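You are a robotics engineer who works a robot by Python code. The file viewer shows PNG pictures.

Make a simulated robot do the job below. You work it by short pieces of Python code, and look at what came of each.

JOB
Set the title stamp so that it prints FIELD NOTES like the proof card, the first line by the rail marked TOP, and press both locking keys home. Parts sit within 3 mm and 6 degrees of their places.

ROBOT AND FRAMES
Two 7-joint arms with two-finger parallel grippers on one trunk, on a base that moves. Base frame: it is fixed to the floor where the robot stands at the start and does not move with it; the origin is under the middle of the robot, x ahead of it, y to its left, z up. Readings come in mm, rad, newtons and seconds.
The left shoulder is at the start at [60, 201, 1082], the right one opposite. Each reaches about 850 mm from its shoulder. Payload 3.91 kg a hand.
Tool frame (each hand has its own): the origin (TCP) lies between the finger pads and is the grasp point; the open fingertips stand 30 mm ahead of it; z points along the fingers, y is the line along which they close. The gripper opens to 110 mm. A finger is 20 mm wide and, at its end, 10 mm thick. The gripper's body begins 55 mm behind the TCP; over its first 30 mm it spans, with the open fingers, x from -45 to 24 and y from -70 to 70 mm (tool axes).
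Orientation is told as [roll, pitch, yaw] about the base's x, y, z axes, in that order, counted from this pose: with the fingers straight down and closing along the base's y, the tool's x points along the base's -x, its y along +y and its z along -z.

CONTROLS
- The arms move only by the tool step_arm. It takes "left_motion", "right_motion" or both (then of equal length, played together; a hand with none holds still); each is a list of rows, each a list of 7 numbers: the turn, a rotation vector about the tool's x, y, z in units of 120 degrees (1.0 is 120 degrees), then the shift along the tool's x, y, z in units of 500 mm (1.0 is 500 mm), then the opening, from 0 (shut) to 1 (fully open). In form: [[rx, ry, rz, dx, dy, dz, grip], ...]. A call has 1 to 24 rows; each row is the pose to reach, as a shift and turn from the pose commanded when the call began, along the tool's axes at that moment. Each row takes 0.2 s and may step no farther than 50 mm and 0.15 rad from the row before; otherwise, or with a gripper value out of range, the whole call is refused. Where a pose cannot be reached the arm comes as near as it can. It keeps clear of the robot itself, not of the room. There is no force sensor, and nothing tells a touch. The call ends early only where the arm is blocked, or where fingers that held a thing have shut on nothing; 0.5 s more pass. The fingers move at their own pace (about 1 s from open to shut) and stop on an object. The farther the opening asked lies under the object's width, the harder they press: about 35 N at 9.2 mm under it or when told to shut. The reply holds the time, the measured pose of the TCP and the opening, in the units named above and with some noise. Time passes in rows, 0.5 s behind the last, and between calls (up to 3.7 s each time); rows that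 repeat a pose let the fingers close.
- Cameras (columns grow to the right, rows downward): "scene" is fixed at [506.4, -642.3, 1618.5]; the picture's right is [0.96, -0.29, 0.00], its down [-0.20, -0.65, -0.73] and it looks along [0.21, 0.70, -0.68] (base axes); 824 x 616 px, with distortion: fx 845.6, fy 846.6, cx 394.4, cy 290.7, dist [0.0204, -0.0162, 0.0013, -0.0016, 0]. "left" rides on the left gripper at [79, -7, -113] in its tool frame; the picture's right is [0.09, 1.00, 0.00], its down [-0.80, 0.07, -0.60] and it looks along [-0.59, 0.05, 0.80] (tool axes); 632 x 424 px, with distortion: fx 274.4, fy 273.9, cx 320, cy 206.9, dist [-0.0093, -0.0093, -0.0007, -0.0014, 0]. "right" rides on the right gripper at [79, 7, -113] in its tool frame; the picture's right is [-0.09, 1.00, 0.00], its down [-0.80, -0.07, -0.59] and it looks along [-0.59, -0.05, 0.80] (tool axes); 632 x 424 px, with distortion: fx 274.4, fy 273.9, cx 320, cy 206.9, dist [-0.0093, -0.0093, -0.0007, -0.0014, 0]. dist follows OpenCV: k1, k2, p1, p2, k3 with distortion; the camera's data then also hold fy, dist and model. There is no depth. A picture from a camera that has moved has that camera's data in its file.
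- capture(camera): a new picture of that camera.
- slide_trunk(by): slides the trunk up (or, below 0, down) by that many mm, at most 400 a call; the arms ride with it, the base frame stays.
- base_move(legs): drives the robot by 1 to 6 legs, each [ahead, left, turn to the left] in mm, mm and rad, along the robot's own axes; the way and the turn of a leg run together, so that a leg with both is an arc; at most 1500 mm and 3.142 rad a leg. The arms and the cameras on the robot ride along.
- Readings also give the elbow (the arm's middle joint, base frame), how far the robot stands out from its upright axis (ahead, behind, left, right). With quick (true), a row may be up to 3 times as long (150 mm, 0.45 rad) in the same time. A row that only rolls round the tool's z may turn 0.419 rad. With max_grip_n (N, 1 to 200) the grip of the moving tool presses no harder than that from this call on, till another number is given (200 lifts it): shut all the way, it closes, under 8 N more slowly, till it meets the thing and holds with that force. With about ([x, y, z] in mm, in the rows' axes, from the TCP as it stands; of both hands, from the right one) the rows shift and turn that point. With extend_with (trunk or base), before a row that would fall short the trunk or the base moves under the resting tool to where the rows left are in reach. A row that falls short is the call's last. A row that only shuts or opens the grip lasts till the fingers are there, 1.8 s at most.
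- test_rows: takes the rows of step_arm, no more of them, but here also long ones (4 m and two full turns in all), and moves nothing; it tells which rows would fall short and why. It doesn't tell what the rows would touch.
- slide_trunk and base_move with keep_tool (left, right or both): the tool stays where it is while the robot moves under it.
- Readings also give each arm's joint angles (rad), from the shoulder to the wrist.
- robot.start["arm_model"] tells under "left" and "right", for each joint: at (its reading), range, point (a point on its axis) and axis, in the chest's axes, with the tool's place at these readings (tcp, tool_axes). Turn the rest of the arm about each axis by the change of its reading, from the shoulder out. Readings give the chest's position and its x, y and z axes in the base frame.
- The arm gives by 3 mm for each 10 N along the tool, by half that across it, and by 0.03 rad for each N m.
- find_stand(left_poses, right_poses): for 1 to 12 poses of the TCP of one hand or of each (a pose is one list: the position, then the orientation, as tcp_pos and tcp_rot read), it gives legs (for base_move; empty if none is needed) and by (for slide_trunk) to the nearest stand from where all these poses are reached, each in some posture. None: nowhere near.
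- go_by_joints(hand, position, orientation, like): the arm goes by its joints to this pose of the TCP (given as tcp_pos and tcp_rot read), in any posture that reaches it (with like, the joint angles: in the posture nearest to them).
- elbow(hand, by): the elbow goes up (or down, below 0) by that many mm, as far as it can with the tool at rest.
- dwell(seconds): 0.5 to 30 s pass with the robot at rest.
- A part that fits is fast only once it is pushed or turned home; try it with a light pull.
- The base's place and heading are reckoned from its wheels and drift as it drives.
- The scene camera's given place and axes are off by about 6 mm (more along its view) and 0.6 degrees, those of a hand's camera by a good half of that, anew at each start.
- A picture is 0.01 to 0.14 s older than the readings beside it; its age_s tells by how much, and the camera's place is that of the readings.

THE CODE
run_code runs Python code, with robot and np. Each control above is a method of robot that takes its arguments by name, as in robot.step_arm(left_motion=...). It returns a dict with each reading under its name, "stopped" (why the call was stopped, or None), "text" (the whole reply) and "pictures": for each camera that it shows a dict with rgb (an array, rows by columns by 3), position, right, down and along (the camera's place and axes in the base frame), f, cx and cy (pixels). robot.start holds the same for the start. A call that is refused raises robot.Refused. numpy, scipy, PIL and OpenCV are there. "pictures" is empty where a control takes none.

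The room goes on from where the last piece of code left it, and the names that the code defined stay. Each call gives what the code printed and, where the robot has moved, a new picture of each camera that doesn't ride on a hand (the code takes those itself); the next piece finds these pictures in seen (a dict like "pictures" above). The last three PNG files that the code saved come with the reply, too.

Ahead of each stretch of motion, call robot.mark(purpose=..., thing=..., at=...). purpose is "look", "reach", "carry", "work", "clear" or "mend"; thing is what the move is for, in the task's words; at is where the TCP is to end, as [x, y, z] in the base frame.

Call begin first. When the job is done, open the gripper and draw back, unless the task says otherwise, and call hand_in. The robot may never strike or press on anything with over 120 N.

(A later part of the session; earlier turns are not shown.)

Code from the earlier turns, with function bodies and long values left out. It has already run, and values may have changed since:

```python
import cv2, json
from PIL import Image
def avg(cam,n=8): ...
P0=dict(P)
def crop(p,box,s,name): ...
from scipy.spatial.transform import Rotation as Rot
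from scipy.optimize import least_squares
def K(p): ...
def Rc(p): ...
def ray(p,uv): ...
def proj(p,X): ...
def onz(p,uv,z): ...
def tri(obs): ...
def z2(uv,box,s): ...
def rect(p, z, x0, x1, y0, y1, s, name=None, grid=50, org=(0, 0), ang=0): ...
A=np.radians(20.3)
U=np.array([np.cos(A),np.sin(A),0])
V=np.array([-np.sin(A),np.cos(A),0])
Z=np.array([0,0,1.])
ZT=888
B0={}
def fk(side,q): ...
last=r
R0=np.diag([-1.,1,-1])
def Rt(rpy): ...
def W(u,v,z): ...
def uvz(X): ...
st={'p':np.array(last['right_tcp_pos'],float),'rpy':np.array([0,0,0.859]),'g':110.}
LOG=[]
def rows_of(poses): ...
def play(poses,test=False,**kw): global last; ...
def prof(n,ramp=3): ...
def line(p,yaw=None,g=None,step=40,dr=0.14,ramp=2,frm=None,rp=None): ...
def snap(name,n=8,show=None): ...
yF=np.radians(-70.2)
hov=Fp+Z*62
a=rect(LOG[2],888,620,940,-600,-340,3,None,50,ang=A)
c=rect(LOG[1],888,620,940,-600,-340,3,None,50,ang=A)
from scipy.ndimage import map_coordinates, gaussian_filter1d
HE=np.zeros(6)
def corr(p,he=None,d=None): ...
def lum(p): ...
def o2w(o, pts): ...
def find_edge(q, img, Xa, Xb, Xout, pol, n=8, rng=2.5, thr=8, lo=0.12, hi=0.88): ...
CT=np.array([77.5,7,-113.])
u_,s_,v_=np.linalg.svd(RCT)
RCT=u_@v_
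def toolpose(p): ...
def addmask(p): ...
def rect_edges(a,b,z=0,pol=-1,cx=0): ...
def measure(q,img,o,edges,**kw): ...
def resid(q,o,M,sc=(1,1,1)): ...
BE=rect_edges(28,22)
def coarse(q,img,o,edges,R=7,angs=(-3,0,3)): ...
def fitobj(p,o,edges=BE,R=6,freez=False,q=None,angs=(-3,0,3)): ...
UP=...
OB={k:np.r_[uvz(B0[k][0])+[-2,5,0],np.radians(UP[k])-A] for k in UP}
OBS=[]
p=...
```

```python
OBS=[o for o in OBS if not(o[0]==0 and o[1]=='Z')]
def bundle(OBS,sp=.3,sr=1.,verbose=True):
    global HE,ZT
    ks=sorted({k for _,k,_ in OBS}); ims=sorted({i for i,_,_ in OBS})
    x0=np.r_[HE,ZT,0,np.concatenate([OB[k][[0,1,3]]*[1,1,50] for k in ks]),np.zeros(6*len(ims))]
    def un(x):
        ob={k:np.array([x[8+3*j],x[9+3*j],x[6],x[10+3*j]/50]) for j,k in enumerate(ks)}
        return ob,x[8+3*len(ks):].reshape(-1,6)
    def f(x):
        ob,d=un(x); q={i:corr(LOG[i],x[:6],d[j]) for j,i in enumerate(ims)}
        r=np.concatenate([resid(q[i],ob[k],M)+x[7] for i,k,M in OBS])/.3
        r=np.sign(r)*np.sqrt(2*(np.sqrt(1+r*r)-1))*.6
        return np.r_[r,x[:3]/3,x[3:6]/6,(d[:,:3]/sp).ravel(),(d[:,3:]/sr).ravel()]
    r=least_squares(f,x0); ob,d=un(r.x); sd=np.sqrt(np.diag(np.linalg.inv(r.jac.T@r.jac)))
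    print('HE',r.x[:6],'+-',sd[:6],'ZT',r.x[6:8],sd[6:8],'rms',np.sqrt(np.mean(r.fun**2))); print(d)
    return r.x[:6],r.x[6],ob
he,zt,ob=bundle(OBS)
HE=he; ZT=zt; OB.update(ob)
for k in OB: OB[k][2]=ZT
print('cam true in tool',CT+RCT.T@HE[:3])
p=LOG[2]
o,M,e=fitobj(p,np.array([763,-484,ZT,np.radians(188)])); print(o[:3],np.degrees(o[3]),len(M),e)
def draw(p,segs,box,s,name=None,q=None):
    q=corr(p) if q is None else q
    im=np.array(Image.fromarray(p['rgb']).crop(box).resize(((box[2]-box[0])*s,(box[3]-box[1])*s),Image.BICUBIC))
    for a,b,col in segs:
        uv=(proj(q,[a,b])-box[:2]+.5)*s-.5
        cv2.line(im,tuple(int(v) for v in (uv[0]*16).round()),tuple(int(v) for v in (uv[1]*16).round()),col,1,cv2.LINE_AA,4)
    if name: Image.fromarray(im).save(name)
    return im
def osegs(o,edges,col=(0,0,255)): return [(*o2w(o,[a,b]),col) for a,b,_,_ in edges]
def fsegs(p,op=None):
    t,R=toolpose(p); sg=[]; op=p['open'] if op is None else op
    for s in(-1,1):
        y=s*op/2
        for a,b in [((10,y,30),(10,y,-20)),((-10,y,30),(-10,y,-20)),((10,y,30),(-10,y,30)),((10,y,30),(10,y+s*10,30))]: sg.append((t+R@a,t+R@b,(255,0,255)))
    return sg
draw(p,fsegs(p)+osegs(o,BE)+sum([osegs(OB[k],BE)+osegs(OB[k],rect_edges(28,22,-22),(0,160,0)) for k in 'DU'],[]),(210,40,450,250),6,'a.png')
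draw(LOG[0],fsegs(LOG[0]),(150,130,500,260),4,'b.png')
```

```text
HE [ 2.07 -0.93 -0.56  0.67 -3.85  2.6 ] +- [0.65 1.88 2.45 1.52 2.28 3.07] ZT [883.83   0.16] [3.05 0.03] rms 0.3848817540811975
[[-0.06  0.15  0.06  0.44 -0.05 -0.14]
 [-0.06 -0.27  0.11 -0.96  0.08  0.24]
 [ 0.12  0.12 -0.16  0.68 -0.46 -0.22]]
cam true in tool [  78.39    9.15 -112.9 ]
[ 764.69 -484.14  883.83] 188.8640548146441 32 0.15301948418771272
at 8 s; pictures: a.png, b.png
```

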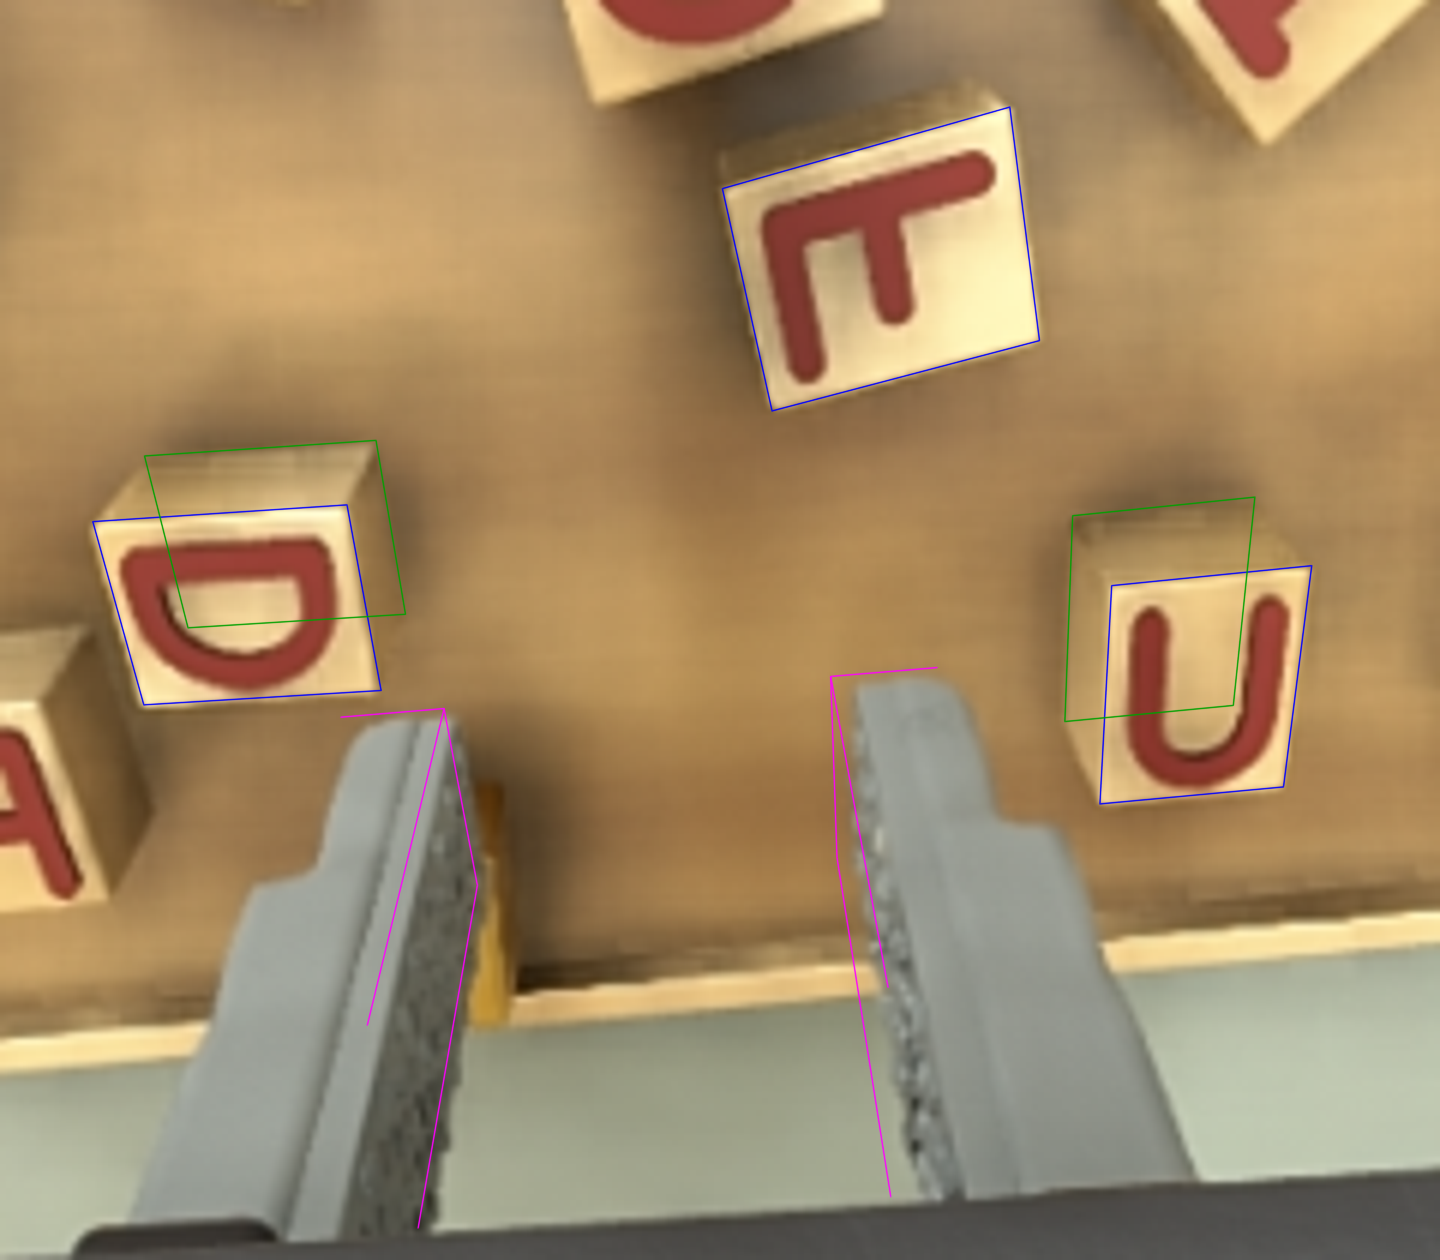

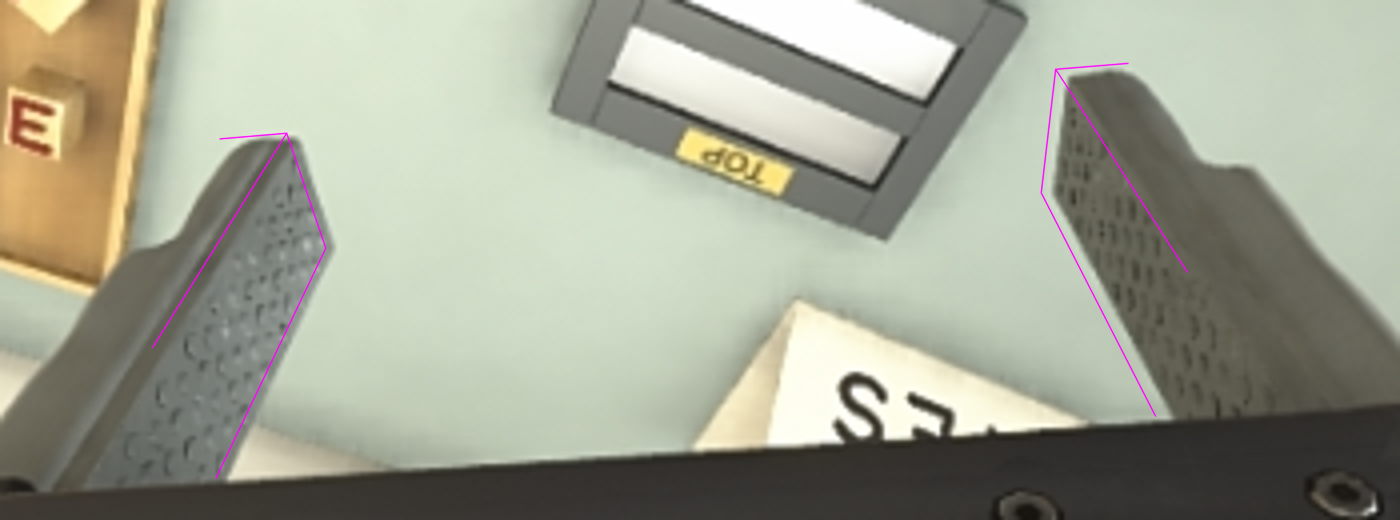

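```python
CT=np.array([77.4,7.25,-113.2])
FO=[(0,-1,-10,z2((333,247),(150,130),4)),(0,1,-10,z2((1053,192),(150,130),4)),(0,-1,10,z2((297,137),(150,130),4)),(0,1,10,z2((1066,75),(150,130),4)),
    (2,-1,-10,z2((483,885),(210,40),6)),(2,1,-10,z2((853,852),(210,40),6)),(2,-1,10,z2((451,718),(210,40),6)),(2,1,10,z2((857,682),(210,40),6))]
def fing_res(he,e):
    r=[]
    for i,s,x,uv in FO:
        p=LOG[i]; t,R=toolpose(p); r.append(proj(corr(p,he),t+R@[x*(1-e[1]/10),s*(p['open']/2+e[0]),30])[0]-uv)
    return np.r_[np.ravel(r)/.6,e/.7]
def bundle(OBS,sp=.5,sr=1.5):
    ks=sorted({k for _,k,_ in OBS}); ims=sorted({i for i,_,_ in OBS})
    x0=np.r_[HE,ZT,0,0,0,np.concatenate([OB[k][[0,1,3]]*[1,1,50] for k in ks]),np.zeros(6*len(ims))]
    def un(x):
        ob={k:np.array([x[10+3*j],x[11+3*j],x[6],x[12+3*j]/50]) for j,k in enumerate(ks)}
        return ob,x[10+3*len(ks):].reshape(-1,6)
    def f(x):
        ob,d=un(x); q={i:corr(LOG[i],x[:6],d[j]) for j,i in enumerate(ims)}
        r=np.concatenate([resid(q[i],ob[k],M)+x[7] for i,k,M in OBS])/.3
        r=np.sign(r)*np.sqrt(2*(np.sqrt(1+r*r)-1))*.6
        return np.r_[r,fing_res(x[:6],x[8:10]),x[:3]/3,x[3:6]/6,(d[:,:3]/sp).ravel(),(d[:,3:]/sr).ravel()]
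    r=least_squares(f,x0); ob,d=un(r.x); sd=np.sqrt(np.diag(np.linalg.inv(r.jac.T@r.jac)))
    print('HE',r.x[:6],'+-',sd[:6],'ZT',r.x[6:10],sd[6:10],'rms',np.sqrt(np.mean(r.fun**2))); print(d); print(fing_res(r.x[:6],r.x[8:10]))
    return r.x[:6],r.x[6],ob
HE,ZT,ob=bundle(OBS); OB.update(ob)
for k in OB: OB[k][2]=ZT
print('cam true in tool',CT+RCT.T@HE[:3])
OB['F0']=OB['F']; OBS=[(i,'F0' if k=='F' else k,M) for i,k,M in OBS]
o,M,e=fitobj(LOG[2],np.array([763,-484,ZT,np.radians(188)])); print(o[:3],np.degrees(o[3]),len(M),e); OB['F']=o
GONE={'F0'}
def clearance(k,op,dx=0,o=None):
    o=OB[k] if o is None else o; res={}
    for s in(-1,1):
        pts=np.array([[s*(op/2+a),dx+b,0] for a in np.linspace(0,10,11) for b in np.linspace(-10,10,21)]); X=o2w(o,pts)
        for j in OB:
            if j==k or j in GONE: continue
            q=OB[j]; d=X-W(*q[:3]); c,sn=np.cos(q[3]+A),np.sin(q[3]+A); l=np.c_[c*d[:,0]+sn*d[:,1],-sn*d[:,0]+c*d[:,1]]
            h=[13.5,8] if j[0]=='K' else [14,11]
            e=np.abs(l)-h; dd=(np.linalg.norm(np.maximum(e,0),axis=1)+np.minimum(e.max(1),0)).min()
            if dd<8: res[(s,j)]=round(dd,1)
    return res
for k in ['F','I','E1','L','D','N','O','T','E2','S','K1','K2']: print(k,clearance(k,35))
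print(clearance('F',34,-1.5))
# frame model
def frame_edges(Lc=128,Wc=29.6,pit=45,Lo=164,Wo=116):
    return rect_edges(Wo,Lo,0,1)+rect_edges(Wc,Lc,0,1,pit/2)+rect_edges(Wc,Lc,0,1,-pit/2)
FR=np.array([695,-100,870,0.])
FR,M,e=fitobj(LOG[0],FR,rect_edges(116,164,0,1)); print(FR,len(M),e)
draw(LOG[0],osegs(FR,frame_edges()),(280,80,420,200),9,'a.png')
```

```text
HE [ 0.2  -1.11 -1.25  1.51 -2.56  2.7 ] +- [0.32 0.32 0.82 1.69 1.83 1.89] ZT [885.12   0.11   0.62   0.47] [1.01 0.03 0.22 0.15] rms 0.4042073525092648
[[-0.59  0.45  0.08  1.18  0.58 -0.5 ]
 [ 0.18 -0.01 -0.01 -0.24 -0.08  0.87]
 [ 0.41 -0.44 -0.08 -0.03 -0.52  0.06]]
[-0.8  -0.13 -0.21 -0.46 -1.04  0.33  0.45 -0.47  0.46 -0.45  0.63  0.75  0.78 -0.57 -1.73  0.3   0.88  0.67]
cam true in tool [  79.01    7.59 -113.55]
[ 763.04 -483.07  885.12] 188.94036761158208 32 0.10281350830757781
F {(-1, 'I'): np.float64(3.6)}
I {(-1, 'F'): np.float64(1.3)}
E1 {}
L {}
D {(1, 'P'): np.float64(-0.8)}
N {}
O {(-1, 'S'): np.float64(5.5)}
T {}
E2 {}
S {}
K1 {}
K2 {(1, 'D'): np.float64(6.9)}
{(-1, 'I'): np.float64(3.3)}
[ 692.33 -101.45  870.      0.  ] 25 0.8356875488365848
at 8 s; pictures: a.png
```

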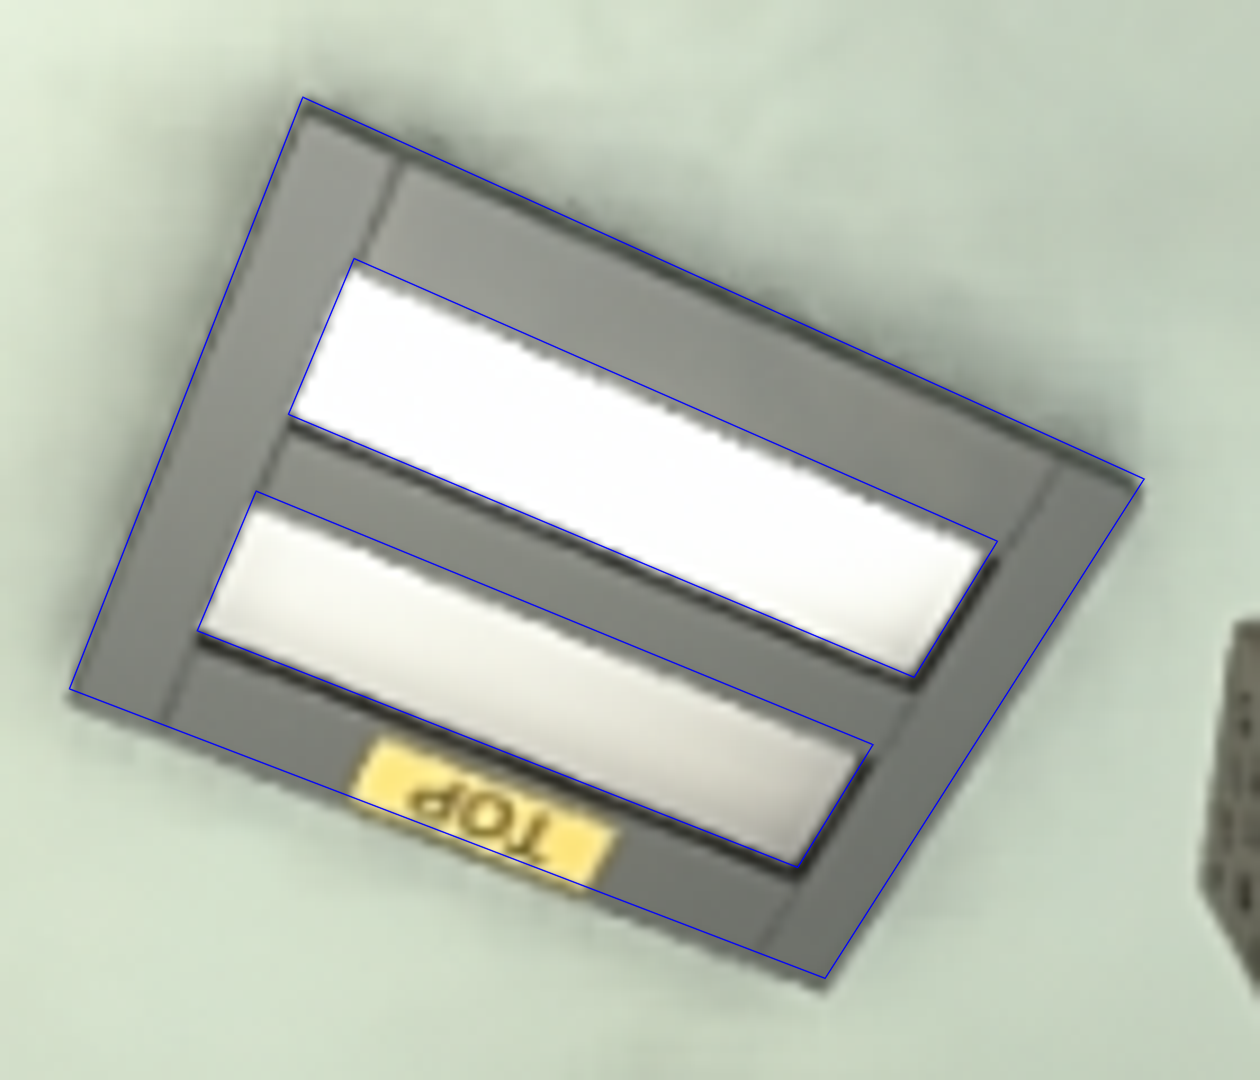

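```python
def wrap(a): return (a+np.pi)%(2*np.pi)-np.pi
def tp(p):
    t,R=toolpose(p); rpy=Rot.from_matrix(R@R0).as_euler('xyz'); rpy[2]=p['crpy'][2]+wrap(rpy[2]-p['crpy'][2]); return t,rpy
for p in LOG:
    t,rpy=tp(p); print(t-p['cp'],(rpy-p['crpy'])*1000)
def snap(name,n=8,show=None):
    p=avg('right',n); p['name']=name; p['tcp']=np.array(last['right_tcp_pos']); p['rot']=np.array(last['right_tcp_rot']); p['open']=last['right_opening']
    p['cp']=st['p'].copy(); p['crpy']=st['rpy'].copy(); p['q']=last['right_joint angles']; p['chest']=last['chest position']; LOG.append(p); addmask(p)
    t,rpy=tp(p); print('#',len(LOG)-1,name,'tool uvz',uvz(t),'-cmd',uvz(t-p['cp']),(rpy-p['crpy'])*1000,'read-tool',uvz(p['tcp']-t))
    if show: crop(p,(0,0,632,300),2,show)
    return p
GD=10.5
off=tp(LOG[2])[0]-LOG[2]['cp']
o=OB['F']; g=W(o[0],o[1],ZT-GD+30)-off; yaw=wrap(o[3]+A+np.pi/2)+0.003
robot.mark(purpose='reach',thing='letter F',at=g.round(0).tolist())
play(line(g+Z*19,yaw,37,step=16))
p=snap('preF')
def rel(p,o):
    t,R=toolpose(p); ax=R.T@(o2w(o,[1,0,0])[0]-W(*o[:3])); return R.T@(W(*o[:3])-t),np.degrees(np.arctan2(ax[0],-ax[1]))
o,M,e=fitobj(p,OB['F'],R=4); print(o[:3],np.degrees(o[3]),len(M),e,rel(p,o))
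draw(p,fsegs(p)+osegs(o,BE),(210,60,450,250),5,'a.png')
```

```text
[ 0.11 -0.51  1.  ] [ 0.33  2.57 -1.57]
[-2.48  0.06  1.32] [-4.56  3.11 -4.07]
[-1.71 -1.3   0.08] [-0.78  0.31 -3.03]
t 9.6 n 5 stopped None meas-cmd [-0.76  0.95  1.36] [-4.    6.    1.46] open 36.8 q [0.412, 0.508, -0.353, 1.58, -0.122, 0.857, 1.279]
# 3 preF tool uvz [ 762.59 -480.35  926.32] -cmd [-2.51  2.1   2.79] [-2.77  6.48  1.57] read-tool [ 2.13 -0.95 -1.42]
[ 762.3  -483.    885.12] 189.2299656954247 32 0.30179766333020713 (array([-2.84, -0.59, 41.19]), np.float64(-0.027556609528971175))
at 10 s; pictures: scene, a.png
```

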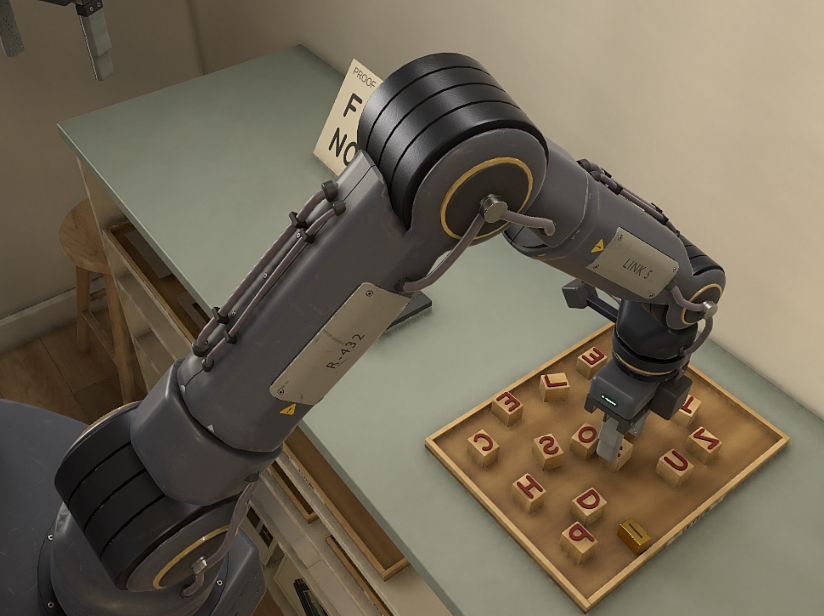

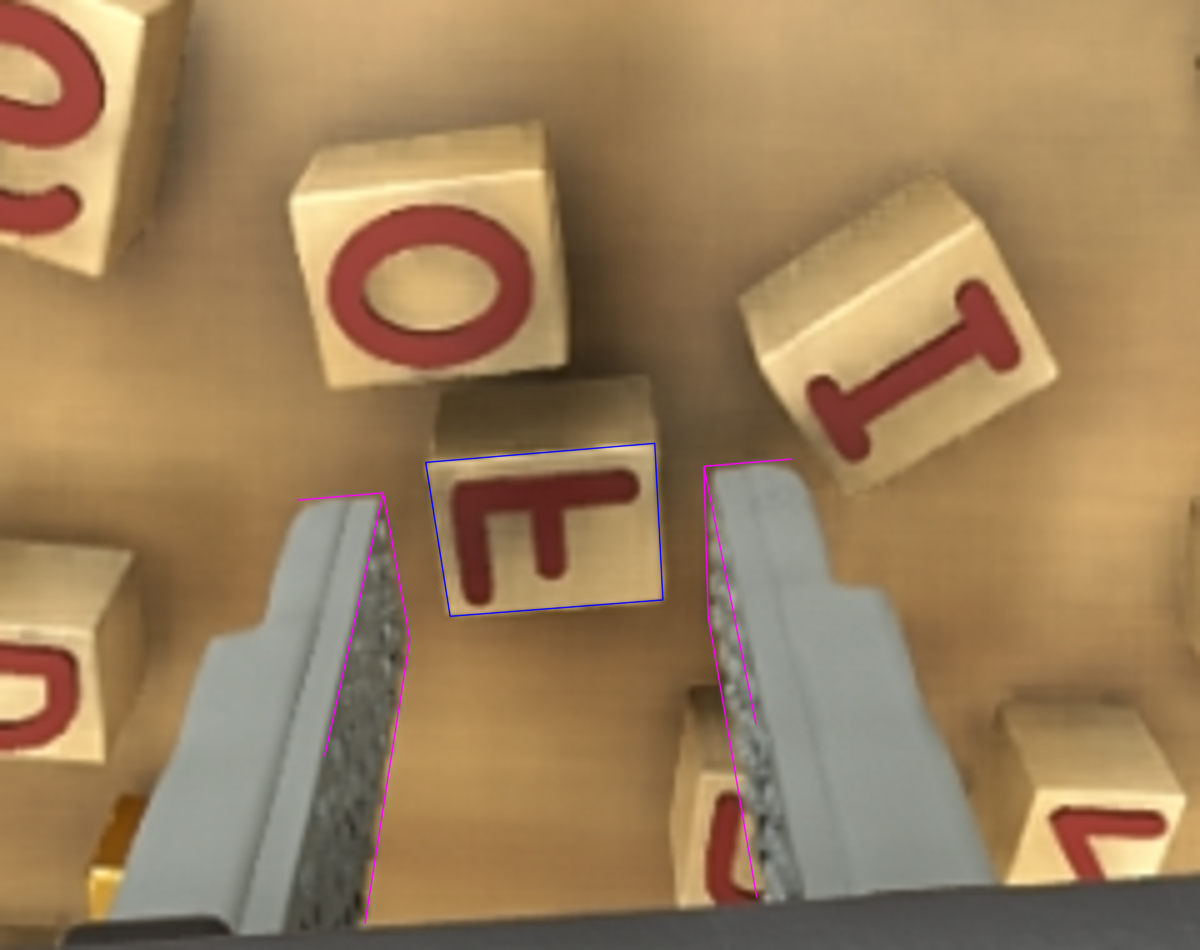

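```python
p=snap('preF2')
o,M,e=fitobj(p,OB['F'],R=4); print(o[:3],np.degrees(o[3]),len(M),e,rel(p,o))
for k in ['O','I','D','U','S','Z','T','H','P']:
    o2,M,e=fitobj(p,OB[k],R=3); print(k,(o2-OB[k])*[1,1,1,57.3],len(M),round(e,2))
print(last['text'])
```

```text
# 4 preF2 tool uvz [ 762.59 -480.35  926.32] -cmd [-2.51  2.1   2.79] [-2.77  6.48  1.57] read-tool [ 2.13 -0.95 -1.42]
[ 762.3  -483.    885.12] 189.23437823574355 32 0.29787934474568234 (array([-2.84, -0.59, 41.19]), np.float64(-0.031969073946495716))
O [-1.16  1.14  0.   -0.12] 32 0.74
I [-0.44  1.1   0.    0.36] 31 0.29
D [-2.07  0.28  0.    0.15] 27 0.43
U [-0.5  1.5  0.   3. ] 6 9
S [-1.9   1.29  0.    0.15] 32 0.2
Z [ 0.02  0.57  0.   -0.39] 10 0.15
T [ 0.26  0.62  0.   -0.07] 32 0.33
H [-2.49  0.68  0.   -0.49] 32 0.32
P [-2.48  0.16  0.    0.21] 29 0.24
clock: 9.6
left_tcp_pos: [389.7, 256.2, 1203.5]
left_tcp_rot: [0.001, 0.002, 0.86]
left_opening: 110.0
left_joint angles: [-0.449, 0.222, -0.058, 1.463, -0.311, 1.595, 0.405]
left_elbow: [108.1, 119.5, 1403.1]
right_tcp_pos: [884.2, -186.1, 924.9]
right_tcp_rot: [-0.004, 0.006, -1.056]
right_opening: 36.8
right_joint angles: [0.412, 0.508, -0.353, 1.58, -0.122, 0.857, 1.279]
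right_elbow: [653.1, -240.2, 1336.5]
right joints allow a turn about the tool's z of: [2.443, -4.712]
trunk travel left (down, up): [-526.0, 64.0]
robot x, y, heading: [243.8, -162.9, 0.862]
stands out: [465.0, 287.0, 356.0, 559.0]
chest position: [241.5, -161.3, 1080.9]
chest axes: [[0.6539, 0.7566, -0.0016], [-0.7566, 0.6539, 0.0007], [0.0016, 0.0008, 1.0]]
at 10 s; pictures: none, as the robot has not moved
```

```python
def add_obs(i,keys=None,minn=20):
    p=LOG[i]; out=[]
    for k in (keys or OB):
        if k[0]=='K' or k in GONE: continue
        X=W(*OB[k][:3]); c=Rc(p)@(X-p['position'])
        if c[2]<50 or abs(c[0]/c[2])>1.2 or abs(c[1]/c[2])>.8: continue
        o,M,e=fitobj(p,OB[k],R=3,angs=(0,))
        if len(M)>=minn and e<.6: out.append((i,k,M))
    return out
OBS+=add_obs(3)+add_obs(2,['F'])
HE,ZT,ob=bundle(OBS,.8,2.); OB.update(ob)
for k in OB: OB[k][2]=ZT
print('cam true in tool',CT+RCT.T@HE[:3])
def localize(i,obs):
    p=LOG[i]
    def f(d):
        q=corr(p,None,d); r=np.concatenate([resid(q,o,M)+.11 for o,M in obs])/.3
        return np.r_[np.sign(r)*np.sqrt(2*(np.sqrt(1+r*r)-1))*.6,d[:3]/.8,d[3:]/2]
    d=least_squares(f,np.zeros(6)).x
    t,rpy=tp(corr(p,np.zeros(6),d)); return t,rpy,d
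for i in range(4):
    t,rpy,d=localize(i,[(OB[k],M) for j,k,M in OBS if j==i]); p=LOG[i]
    print(i,'vis-cmd',uvz(t-p['cp']),(rpy-p['crpy'])*1000,'vis-read',uvz(t-p['tcp']),wrap(rpy-p['rot'])*1000,'vis-cam',uvz(t-tp(p)[0]))
```

```text
HE [ 0.32 -1.03 -1.46  1.87 -3.15  2.62] +- [0.32 0.31 0.86 1.58 1.85 2.  ] ZT [885.07   0.11   0.66   0.46] [1.03 0.03 0.23 0.15] rms 0.4166981282023874
[[-1.57  1.13  0.87  1.59  0.23  0.06]
 [-0.32  0.17  0.66  0.56 -0.35  1.58]
 [ 0.39 -0.44  0.23  0.73 -0.4   0.06]
 [ 1.5  -0.86 -1.76 -0.12 -0.8  -0.71]]
[-0.76 -0.13 -0.29 -0.44 -0.99  0.34  0.34 -0.46  0.36 -0.43  0.66  0.76  0.65 -0.55 -1.72  0.31  0.95  0.66]
cam true in tool [  79.06    7.71 -113.76]
0 vis-cmd [-1.11  1.26  1.94] [ 1.55  1.52 -1.5 ] vis-read [-1.11  1.26  1.94] [ 2.55 -0.48  1.5 ] vis-cam [-1.04  1.78  0.94]
1 vis-cmd [-2.42  1.33  1.99] [-3.93  2.86 -2.49] vis-read [-0.08  0.33 -0.34] [-1.93 -0.14 -0.6 ] vis-cam [-0.11  0.41  0.67]
2 vis-cmd [-1.77 -1.11  0.26] [-0.16  0.88 -2.98] vis-read [ 0.   -0.31 -0.34] [ 1.84 -0.12  0.8 ] vis-cam [ 0.29 -0.49  0.18]
3 vis-cmd [-1.38  0.72  1.06] [-2.13  6.    0.86] vis-read [-1.   -0.43 -0.31] [ 1.87 -0.   -0.59] vis-cam [ 1.14 -1.38 -1.73]
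at 10 s; pictures: none, as the robot has not moved
```

```python
t,rpy,d=localize(3,[(OB[k],M) for j,k,M in OBS if j==3])
# rebase my record of the commanded pose by the constant offset
OFF=W(-1.7,.5,1.3); st['p']=st['p']+OFF
for p in LOG: p['cp']=p['cp']+OFF
o=OB['F']; g=W(o[0],o[1],ZT-GD+30); tg=g-.7*(t-st['p'])
print(uvz(g),uvz(t),uvz(st['p']))
ps=line(tg,step=8); ps+=[(tg,ps[-1][1],19)]
play(ps); p=snap('gripF')
draw(p,fsegs(p)+osegs(o,BE),(210,60,450,250),5,'a.png')
```

```text
[ 763.43 -483.52  904.57] [ 763.72 -481.73  924.59] [ 763.4  -481.95  924.84]
t 11.4 n 5 stopped None meas-cmd [ 0.3  -0.45  0.46] [-3.    2.    0.46] open 26.9 q [0.433, 0.546, -0.351, 1.59, -0.112, 0.803, 1.269]
# 5 gripF tool uvz [ 763.45 -482.68  904.42] -cmd [ 0.25  0.99 -0.32] [-0.52  2.35 -1.74] read-tool [-0.12 -1.52  0.78]
at 11 s; pictures: scene, a.png
```

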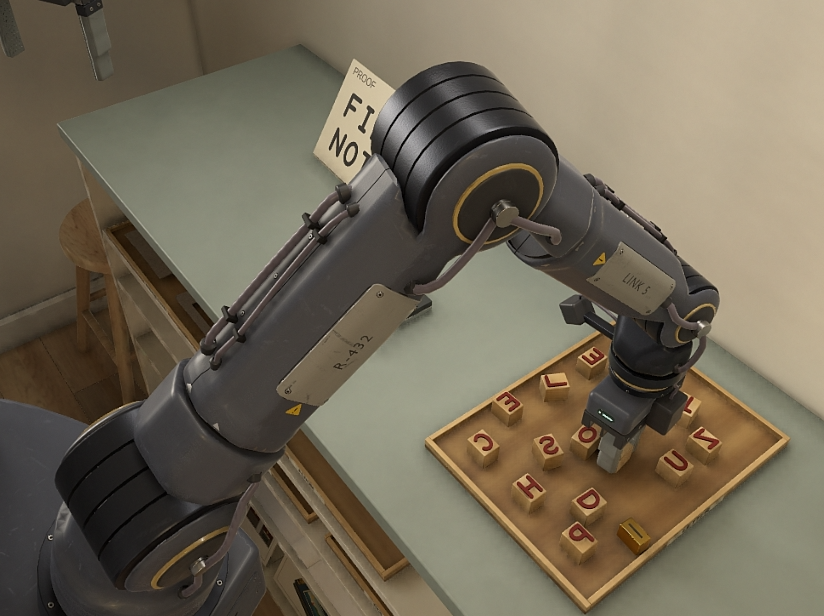

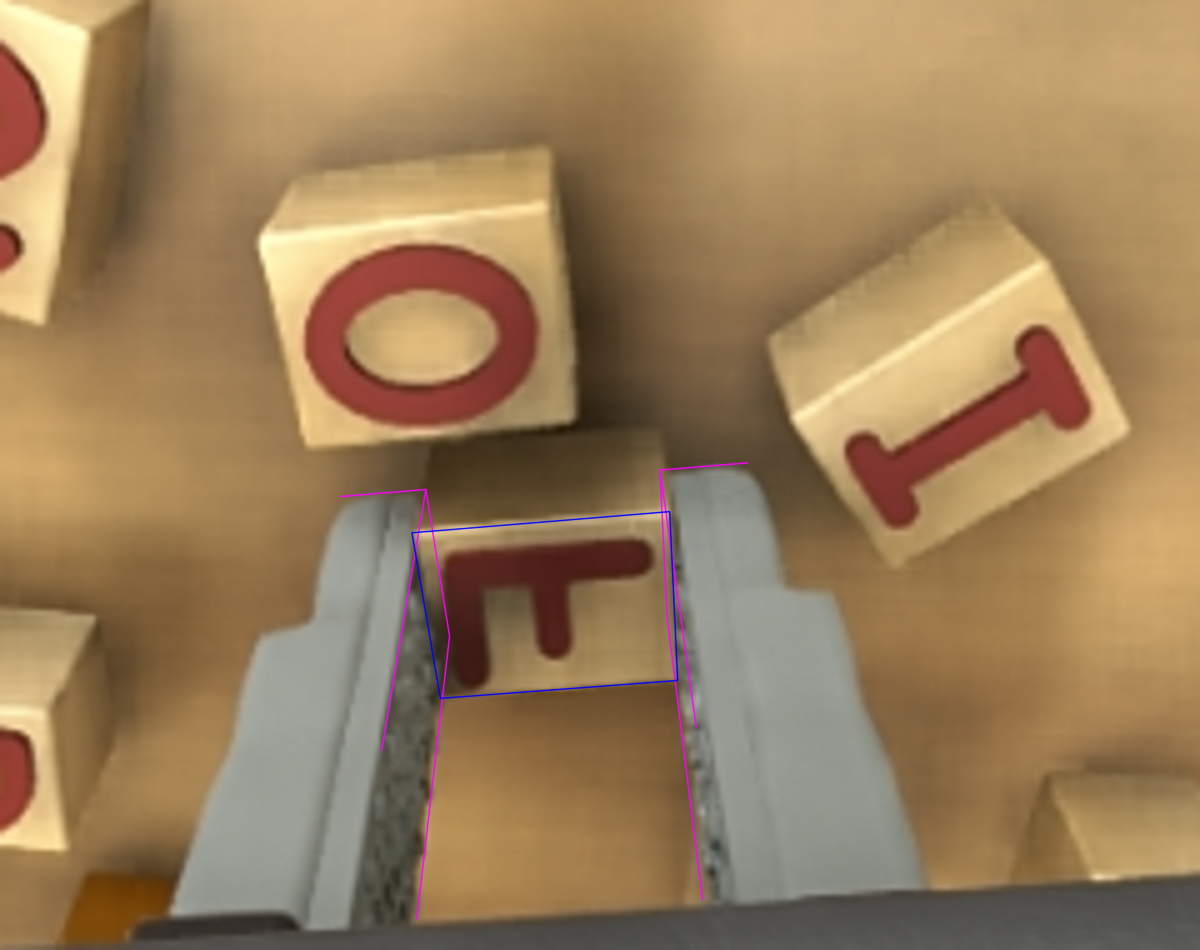

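```python
i=5; obs=add_obs(i,['O','I','D','S','H','P','T','Z','U']); t,rpy,d=localize(i,[(OB[k],M) for _,k,M in obs]); print(uvz(t),rpy)
q=corr(LOG[i],None,d); o,M,e=fitobj(LOG[i],OB['F'],R=2,q=q); print(o,len(M),e,Rt(rpy).T@(W(*o[:3])-t))
OBS+=obs
YS=A+np.pi/2
def carry(p1,yaw,ztravel,g=None,lift=(10,28),drop=3,step=42,dr=.148):
    p0,r0,g0=st['p'].copy(),st['rpy'].copy(),st['g']; g=g0 if g is None else g
    ps=[(p0+Z*l,r0.copy(),g0) for l in lift]; pa=ps[-1][0] if lift else p0
    r1=r0.copy(); r1[2]=yaw; p1=np.array(p1,float)
    for n in range(6,40):
        s=prof(n,3); sr=prof(n,2)
        if np.diff(np.r_[0,s]).max()*np.linalg.norm((p1-pa)[:2])<=step and np.diff(np.r_[0,sr]).max()*abs(yaw-r0[2])<=dr: break
    for j in range(n):
        p=pa+(p1-pa)*s[j]; up=1-(1-min((j+1)/3,1))**2; dn=max(0,(j+1-(n-drop))/drop); dn=dn*dn*(3-2*dn)
        p[2]=pa[2]+(ztravel-pa[2])*up+(p1[2]-ztravel)*dn
        ps.append((p,r0+(r1-r0)*sr[j],g))
    return ps
robot.mark(purpose='carry',thing='letter F',at=W(717,-154,904).round(0).tolist())
ps=carry(W(717,-147,924),YS,952); print(len(ps),play(ps,test=True))
play(ps); GONE.add('F'); p=snap('overF',show='b.png')
FR=np.array([694.5,-101.3,871,0.])
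draw(p,osegs(FR,frame_edges()),(190,70,510,250),5,'a.png')
```

```text
[ 763.01 -483.72  903.59] [-0.    0.   -1.06]
[ 762.68 -483.75  885.07    3.3 ] 14 0.18401356019911264 [-0.04 -0.31 18.52]
24 every row is in reach
t 16.6 n 24 stopped None meas-cmd [ 0.03  0.92 -0.3 ] [-2.   3.   2.9] open 26.9 q [0.126, 0.763, 0.286, 1.553, -0.668, 0.991, -0.567]
# 6 overF tool uvz [ 718.12 -148.49  924.63] -cmd [ 1.12 -1.49  0.63] [0.72 0.81 0.94] read-tool [-0.77  2.34 -0.93]
at 17 s; pictures: scene, b.png, a.png
```

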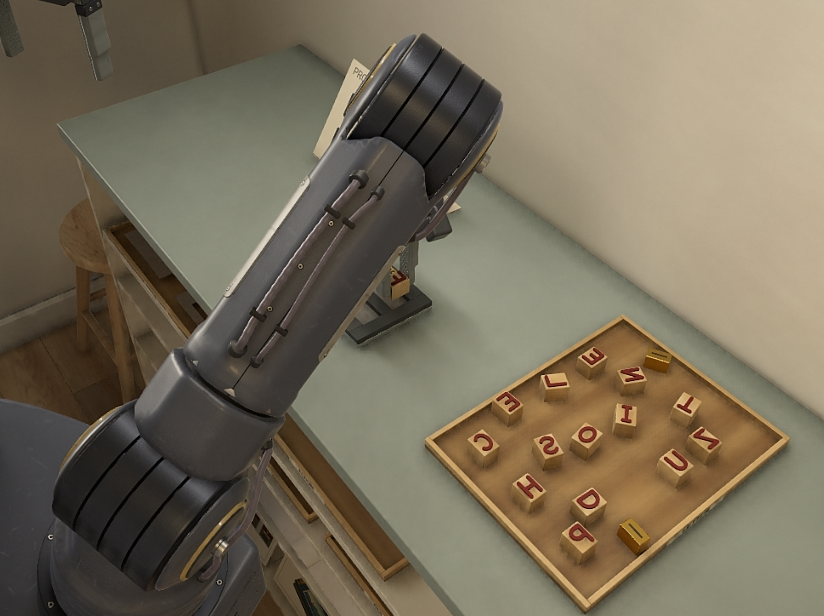

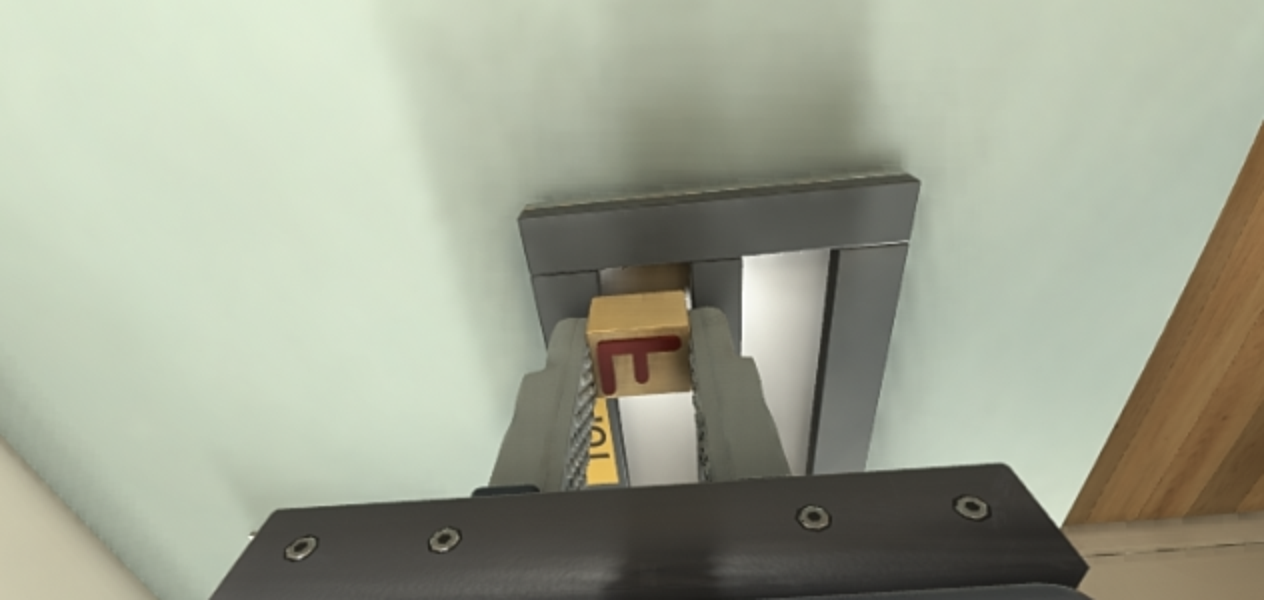

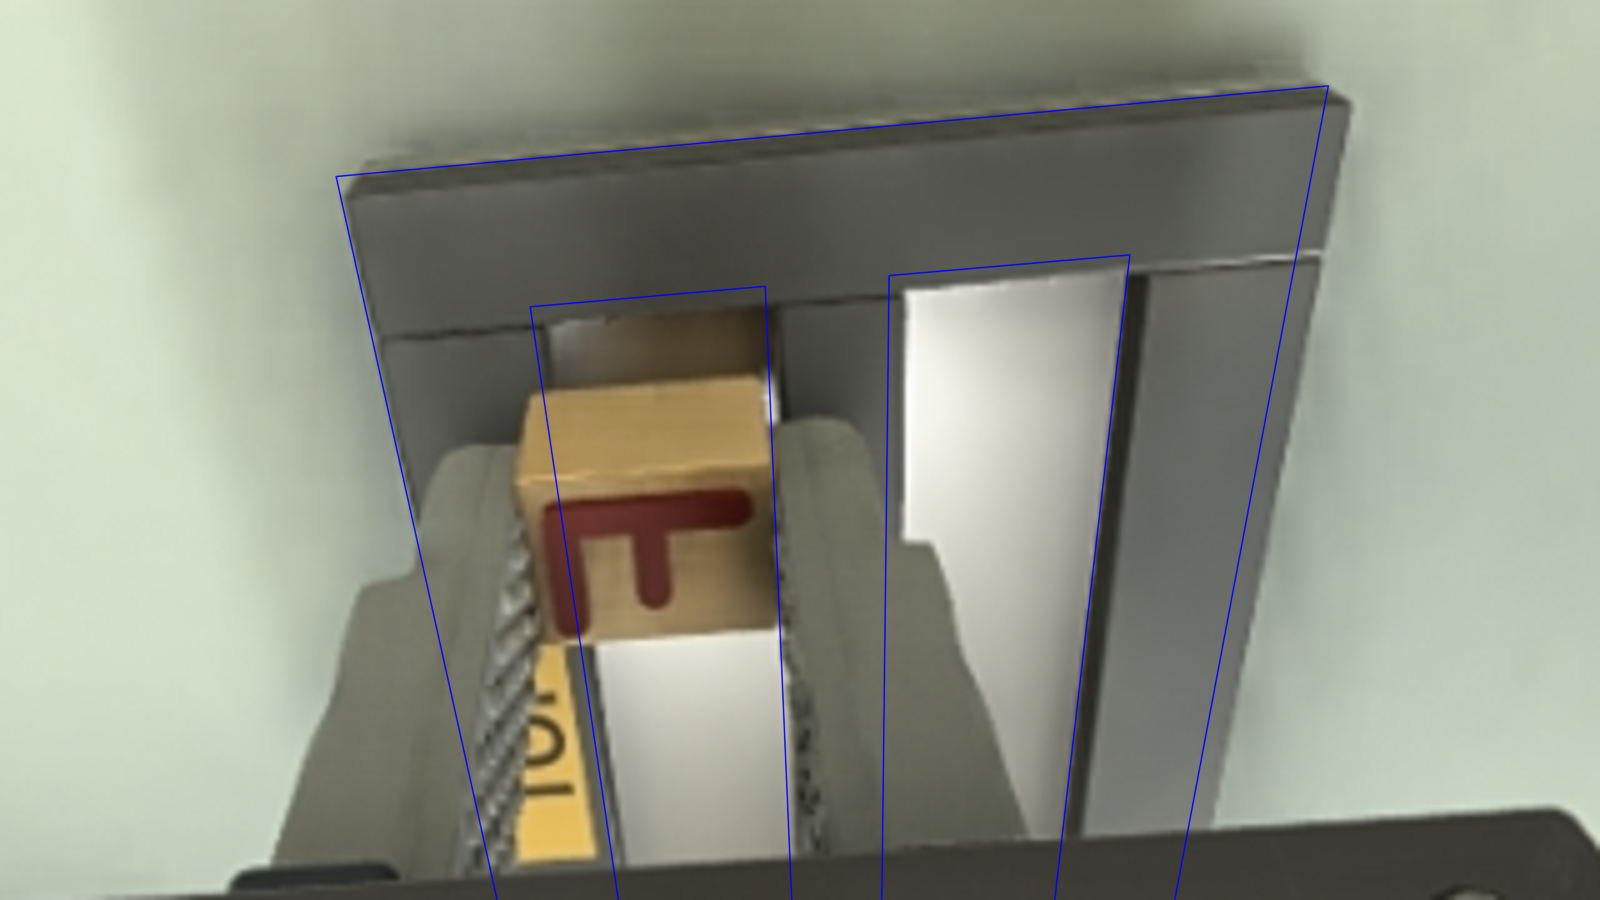

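```python
def profile(q,z,fixed,rng,axis,ang=0,org=(694,-100)):
    s=np.arange(rng[0],rng[1],.05); f=np.linspace(fixed[0],fixed[1],60)
    S_,F_=np.meshgrid(s,f)
    u,v=(S_,F_) if axis=='u' else (F_,S_)
    du,dv=u.ravel()-org[0],v.ravel()-org[1]
    X=o2w([org[0],org[1],z,ang],np.c_[du,dv,0*du]); uv=proj(q,X)
    return s,map_coordinates(lum(q),[uv[:,1],uv[:,0]],order=1).reshape(S_.shape).mean(0)
from scipy.signal import find_peaks
def edges_of(s,pr,sig=5,thr=3):
    g=gaussian_filter1d(pr,sig,order=1)*20; j,_=find_peaks(np.abs(g),height=thr,prominence=thr*.8)
    return [(float(round(s[k],2)),int(g[k])) for k in j]
print('scene u',edges_of(*profile(P0['scene'],874,(-70,-50),(630,770),'u')))
print('scene u',edges_of(*profile(P0['scene'],874,(-160,-135),(630,770),'u')))
print('scene v',edges_of(*profile(P0['scene'],874,(670,685),(-200,0),'v')))
print('scene v',edges_of(*profile(P0['scene'],874,(715,730),(-200,0),'v')))
q=corr(LOG[0])
print('0 u',edges_of(*profile(q,872,(-70,-45),(625,770),'u')))
print('0 u',edges_of(*profile(q,872,(-160,-135),(625,770),'u')))
print('0 v',edges_of(*profile(q,872,(662,680),(-200,0),'v')))
q=corr(LOG[6])
print('6 u',edges_of(*profile(q,872,(-161,-156),(625,770),'u')))
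print('6 u',edges_of(*profile(q,872,(-178,-166),(625,770),'u')))
print('6 u',edges_of(*profile(q,872,(-110,-95),(625,770),'u')))
print('6 v',edges_of(*profile(q,872,(662,680),(-200,-120),'v')))
rect(q,872,625,765,-195,-60,9,'a.png',10,ang=A)
```

```text
scene u [(633.75, -7), (638.7, 28), (640.6, -52), (643.95, 21), (645.75, -4), (665.45, 4), (689.6, -24), (693.9, 25), (696.25, -4), (710.35, 4), (734.15, -24), (738.95, 24), (741.4, -3), (760.2, 33)]
scene u [(632.95, -8), (637.8, 9), (639.7, -36), (643.35, 21), (664.5, 15), (689.0, -30), (693.65, 25), (695.7, -3), (709.45, 14), (733.45, -29), (738.45, 24), (740.85, -3), (759.45, 30)]
scene v [(-199.5, -4), (-193.95, 6), (-189.25, -25), (-183.05, 18), (-165.5, 12), (-44.25, -16), (-36.2, 20), (-18.5, 29)]
scene v [(-199.5, -4), (-194.25, 4), (-189.5, -26), (-183.35, 17), (-165.6, 11), (-44.3, -14), (-36.35, 19), (-18.7, 30)]
0 u [(633.7, -28), (636.45, 25), (656.95, 52), (683.95, -67), (686.95, 26), (702.3, 35), (728.2, -47), (731.75, 26), (752.85, 26)]
0 u [(633.95, -29), (636.65, 31), (656.9, 43), (684.2, -70), (687.05, 30), (702.35, 46), (728.55, -56), (731.95, 29), (752.95, 26)]
0 v [(-189.15, -4), (-184.25, -20), (-182.05, 17), (-165.55, 42), (-39.05, -65), (-35.75, 28), (-18.2, 24)]
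6 u [(625.6, -3), (632.2, 3), (633.6, -70), (634.8, 5), (654.65, -47), (657.65, 80), (661.05, 6), (683.25, 6), (684.85, -139), (686.25, 4), (700.1, -18), (701.35, -12), (705.1, 6), (718.4, 3), (729.85, -29), (731.2, 18), (750.8, -6), (752.0, 46), (755.25, 5)]
6 u [(629.05, -4), (633.7, -61), (634.9, 4), (750.95, -8), (752.0, 63), (756.4, 4)]
6 u [(633.5, -50), (634.8, 3), (654.45, -51), (657.6, 60), (661.1, 8), (675.1, -15), (690.7, -3), (697.55, -8), (701.5, 68), (725.8, -3), (729.6, -87), (731.0, 17), (732.4, -3), (734.2, 73), (736.45, -41), (738.25, 13), (739.35, -15), (740.65, 3), (741.55, -18), (744.1, -4), (746.3, 7), (747.55, -7), (748.6, 5), (769.55, 5)]
6 v [(-187.7, -5), (-184.85, 8), (-183.65, -38), (-182.1, -3), (-181.1, 19), (-163.7, 81), (-162.3, -3), (-158.5, 4)]
at 17 s; pictures: a.png
```

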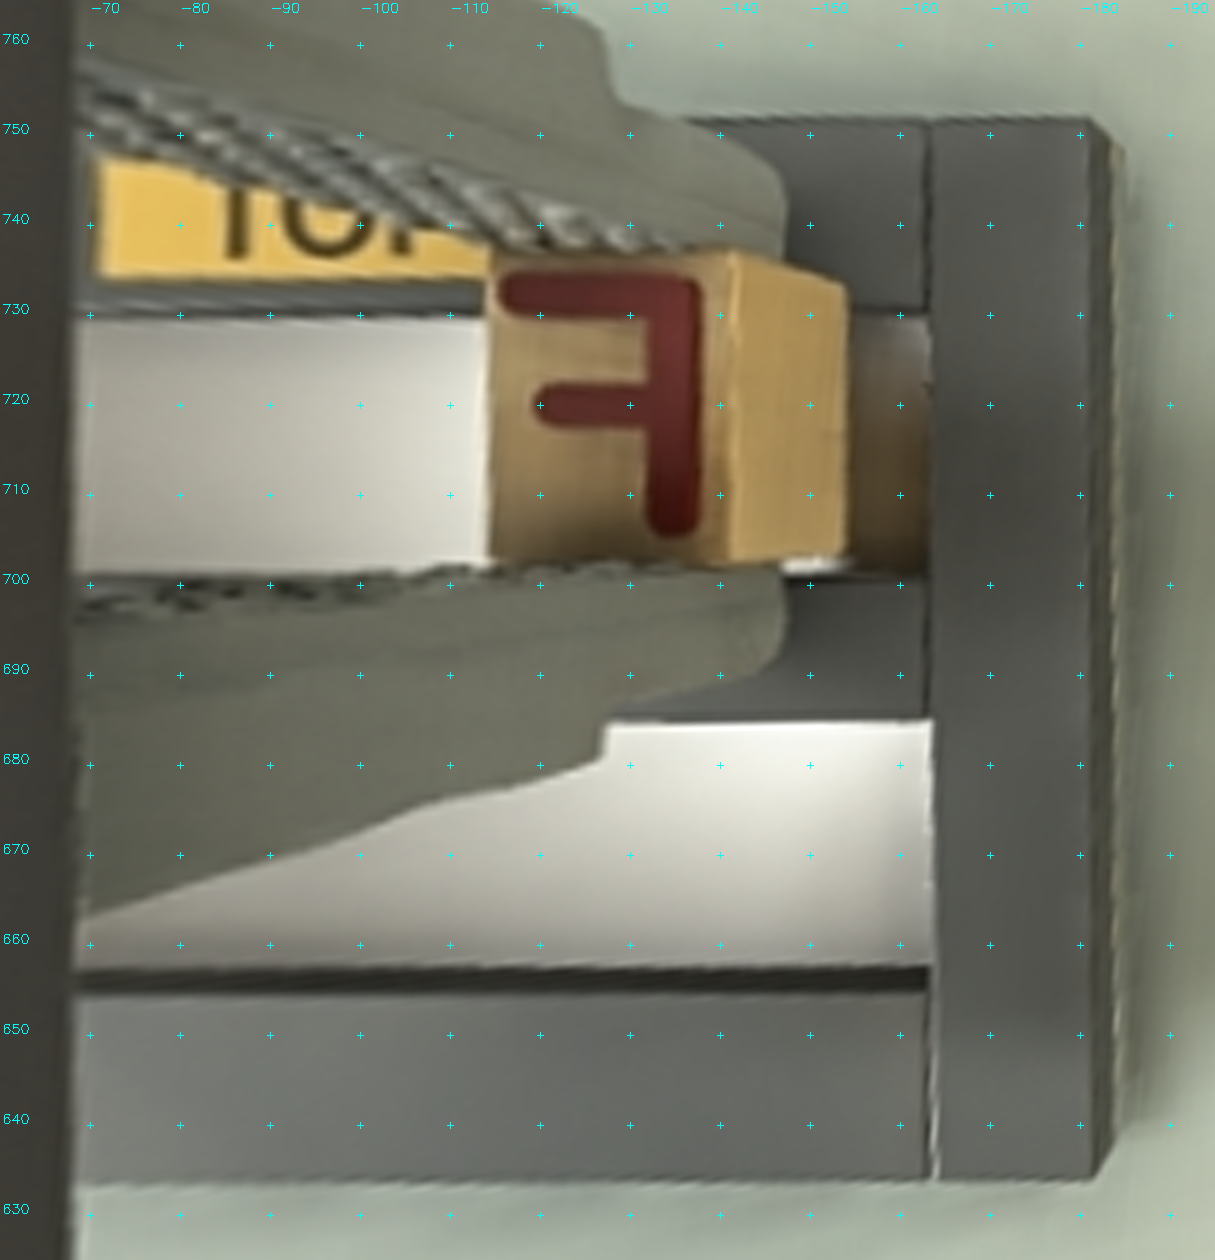

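```python
WC,PIT,LC,WO,LO,DEP=29.2,45.,129.,116.2,164.,8.
def E_(a,b,no,pol): return (np.array(a,float),np.array(b,float),np.array(no,float),pol)
def fr_edges(row,filled=(0,0)):
    # row: +1 top channel, -1 lower; camera is over that channel, to the right
    ed=[]
    for s in(1,-1):
        for y0,y1 in((-82,-41),(-41,0),(0,41),(41,82)): ed.append(E_((s*WO/2,y0,0),(s*WO/2,y1,0),(s,0,0),1))
    ed.append(E_((-58,-82,0),(0,-82,0),(0,-1,0),-1)); ed.append(E_((58,-82,0),(0,-82,0),(0,-1,0),-1))
    ed.append(E_((-58,82,0),(0,82,0),(0,1,0),1)); ed.append(E_((58,82,0),(0,82,0),(0,1,0),1))
    if row==1:
        for y0,y1 in((-64,-20),(-20,22),(22,64)):
            ed.append(E_((-PIT/2+WC/2,y0,0),(-PIT/2+WC/2,y1,0),(-1,0,0),1)); ed.append(E_((-PIT/2-WC/2,y0,0),(-PIT/2-WC/2,y1,0),(1,0,0),-1))
        ed.append(E_((-PIT/2+13,-LC/2,0),(-PIT/2-10,-LC/2,0),(0,1,0),1)); ed.append(E_((-PIT/2+13,LC/2,0),(-PIT/2-13,LC/2,0),(0,1,0),1))
    return ed
def cam_best(p):
    # orientation: mean of the two readings (+ fixed bias), position: mean of three
    t,rpy=tp(p); r2=rpy+wrap(p['rot']+[.0019,0,0]-rpy)*.65; t2=(.2*t+.45*p['tcp']+.35*p['cp']); R=Rt(r2)
    q=dict(p); lum(p); q['lum']=p['lum']; q['position']=t2+R@CT; q['right'],q['down'],q['along']=RCT@R.T
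    return corr(q),t2,r2
def fit_frame(p,row,o0=None,R=3):
    q,t,rpy=cam_best(p); ed=fr_edges(row)
    o,M,e=fitobj(p,FR if o0 is None else o0,ed,R=R,freez=True,q=q,angs=(0,))
    r=resid(q,o,M); print('frame',o[:3],np.degrees(o[3]).round(2),len(M),round(e,2),{int(k):(int((M[:,7]==k).sum()),float(r[M[:,7]==k].mean().round(2))) for k in np.unique(M[:,7])})
    return o,q,t,rpy
FR=np.array([692.5,-99,874.5,0.])
p=LOG[6]; fo,q,t,rpy=fit_frame(p,1)
def box_segs(t,R,c,dims=(22,28,22),col=(0,200,0)):
    sg=[]; a,b,h=dims[0]/2,dims[1]/2,dims[2]
    for P_,Q_ in [((a,-b,0),(a,b,0)),((-a,-b,0),(-a,b,0)),((a,b,0),(-a,b,0)),((a,-b,0),(-a,-b,0)),((a,-b,h),(a,b,h)),((a,b,0),(a,b,h)),((a,-b,0),(a,-b,h))]:
        sg.append((t+R@(c+np.array(P_)),t+R@(c+np.array(Q_)),col))
    return sg
HB=np.array([-0.04,0.1,18.5])
FE=frame_edges(LC,WC,PIT,LO,WO)
draw(p,osegs(fo,FE)+box_segs(t,Rt(rpy),HB),(250,80,470,250),7,'a.png',q=q)
draw(p,osegs(fo,FE)+box_segs(t,Rt(rpy),HB),(280,125,365,210),14,'b.png',q=q)
def inframe(X,fo):
    d=X-W(*fo[:3]); c,s=np.cos(fo[3]+A),np.sin(fo[3]+A); return np.array([c*d[0]+s*d[1],-s*d[0]+c*d[1],d[2]])
print('block bottom in frame',inframe(t+Rt(rpy)@(HB+[0,0,22]),fo),'yaw err',np.degrees(rpy[2]-YS-fo[3]))
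```

```text
frame [692.03 -98.51 874.36] 0.36 69 0.29 {0: (8, -0.13), 4: (8, 0.06), 5: (8, 0.21), 6: (4, 0.22), 8: (7, 0.24), 9: (7, 0.06), 12: (5, 0.04), 13: (8, 0.45), 15: (6, 0.33), 18: (8, 0.42)}
block bottom in frame [ 24.94 -48.62   9.13] yaw err -0.23118386270752006
at 17 s; pictures: a.png, b.png
```

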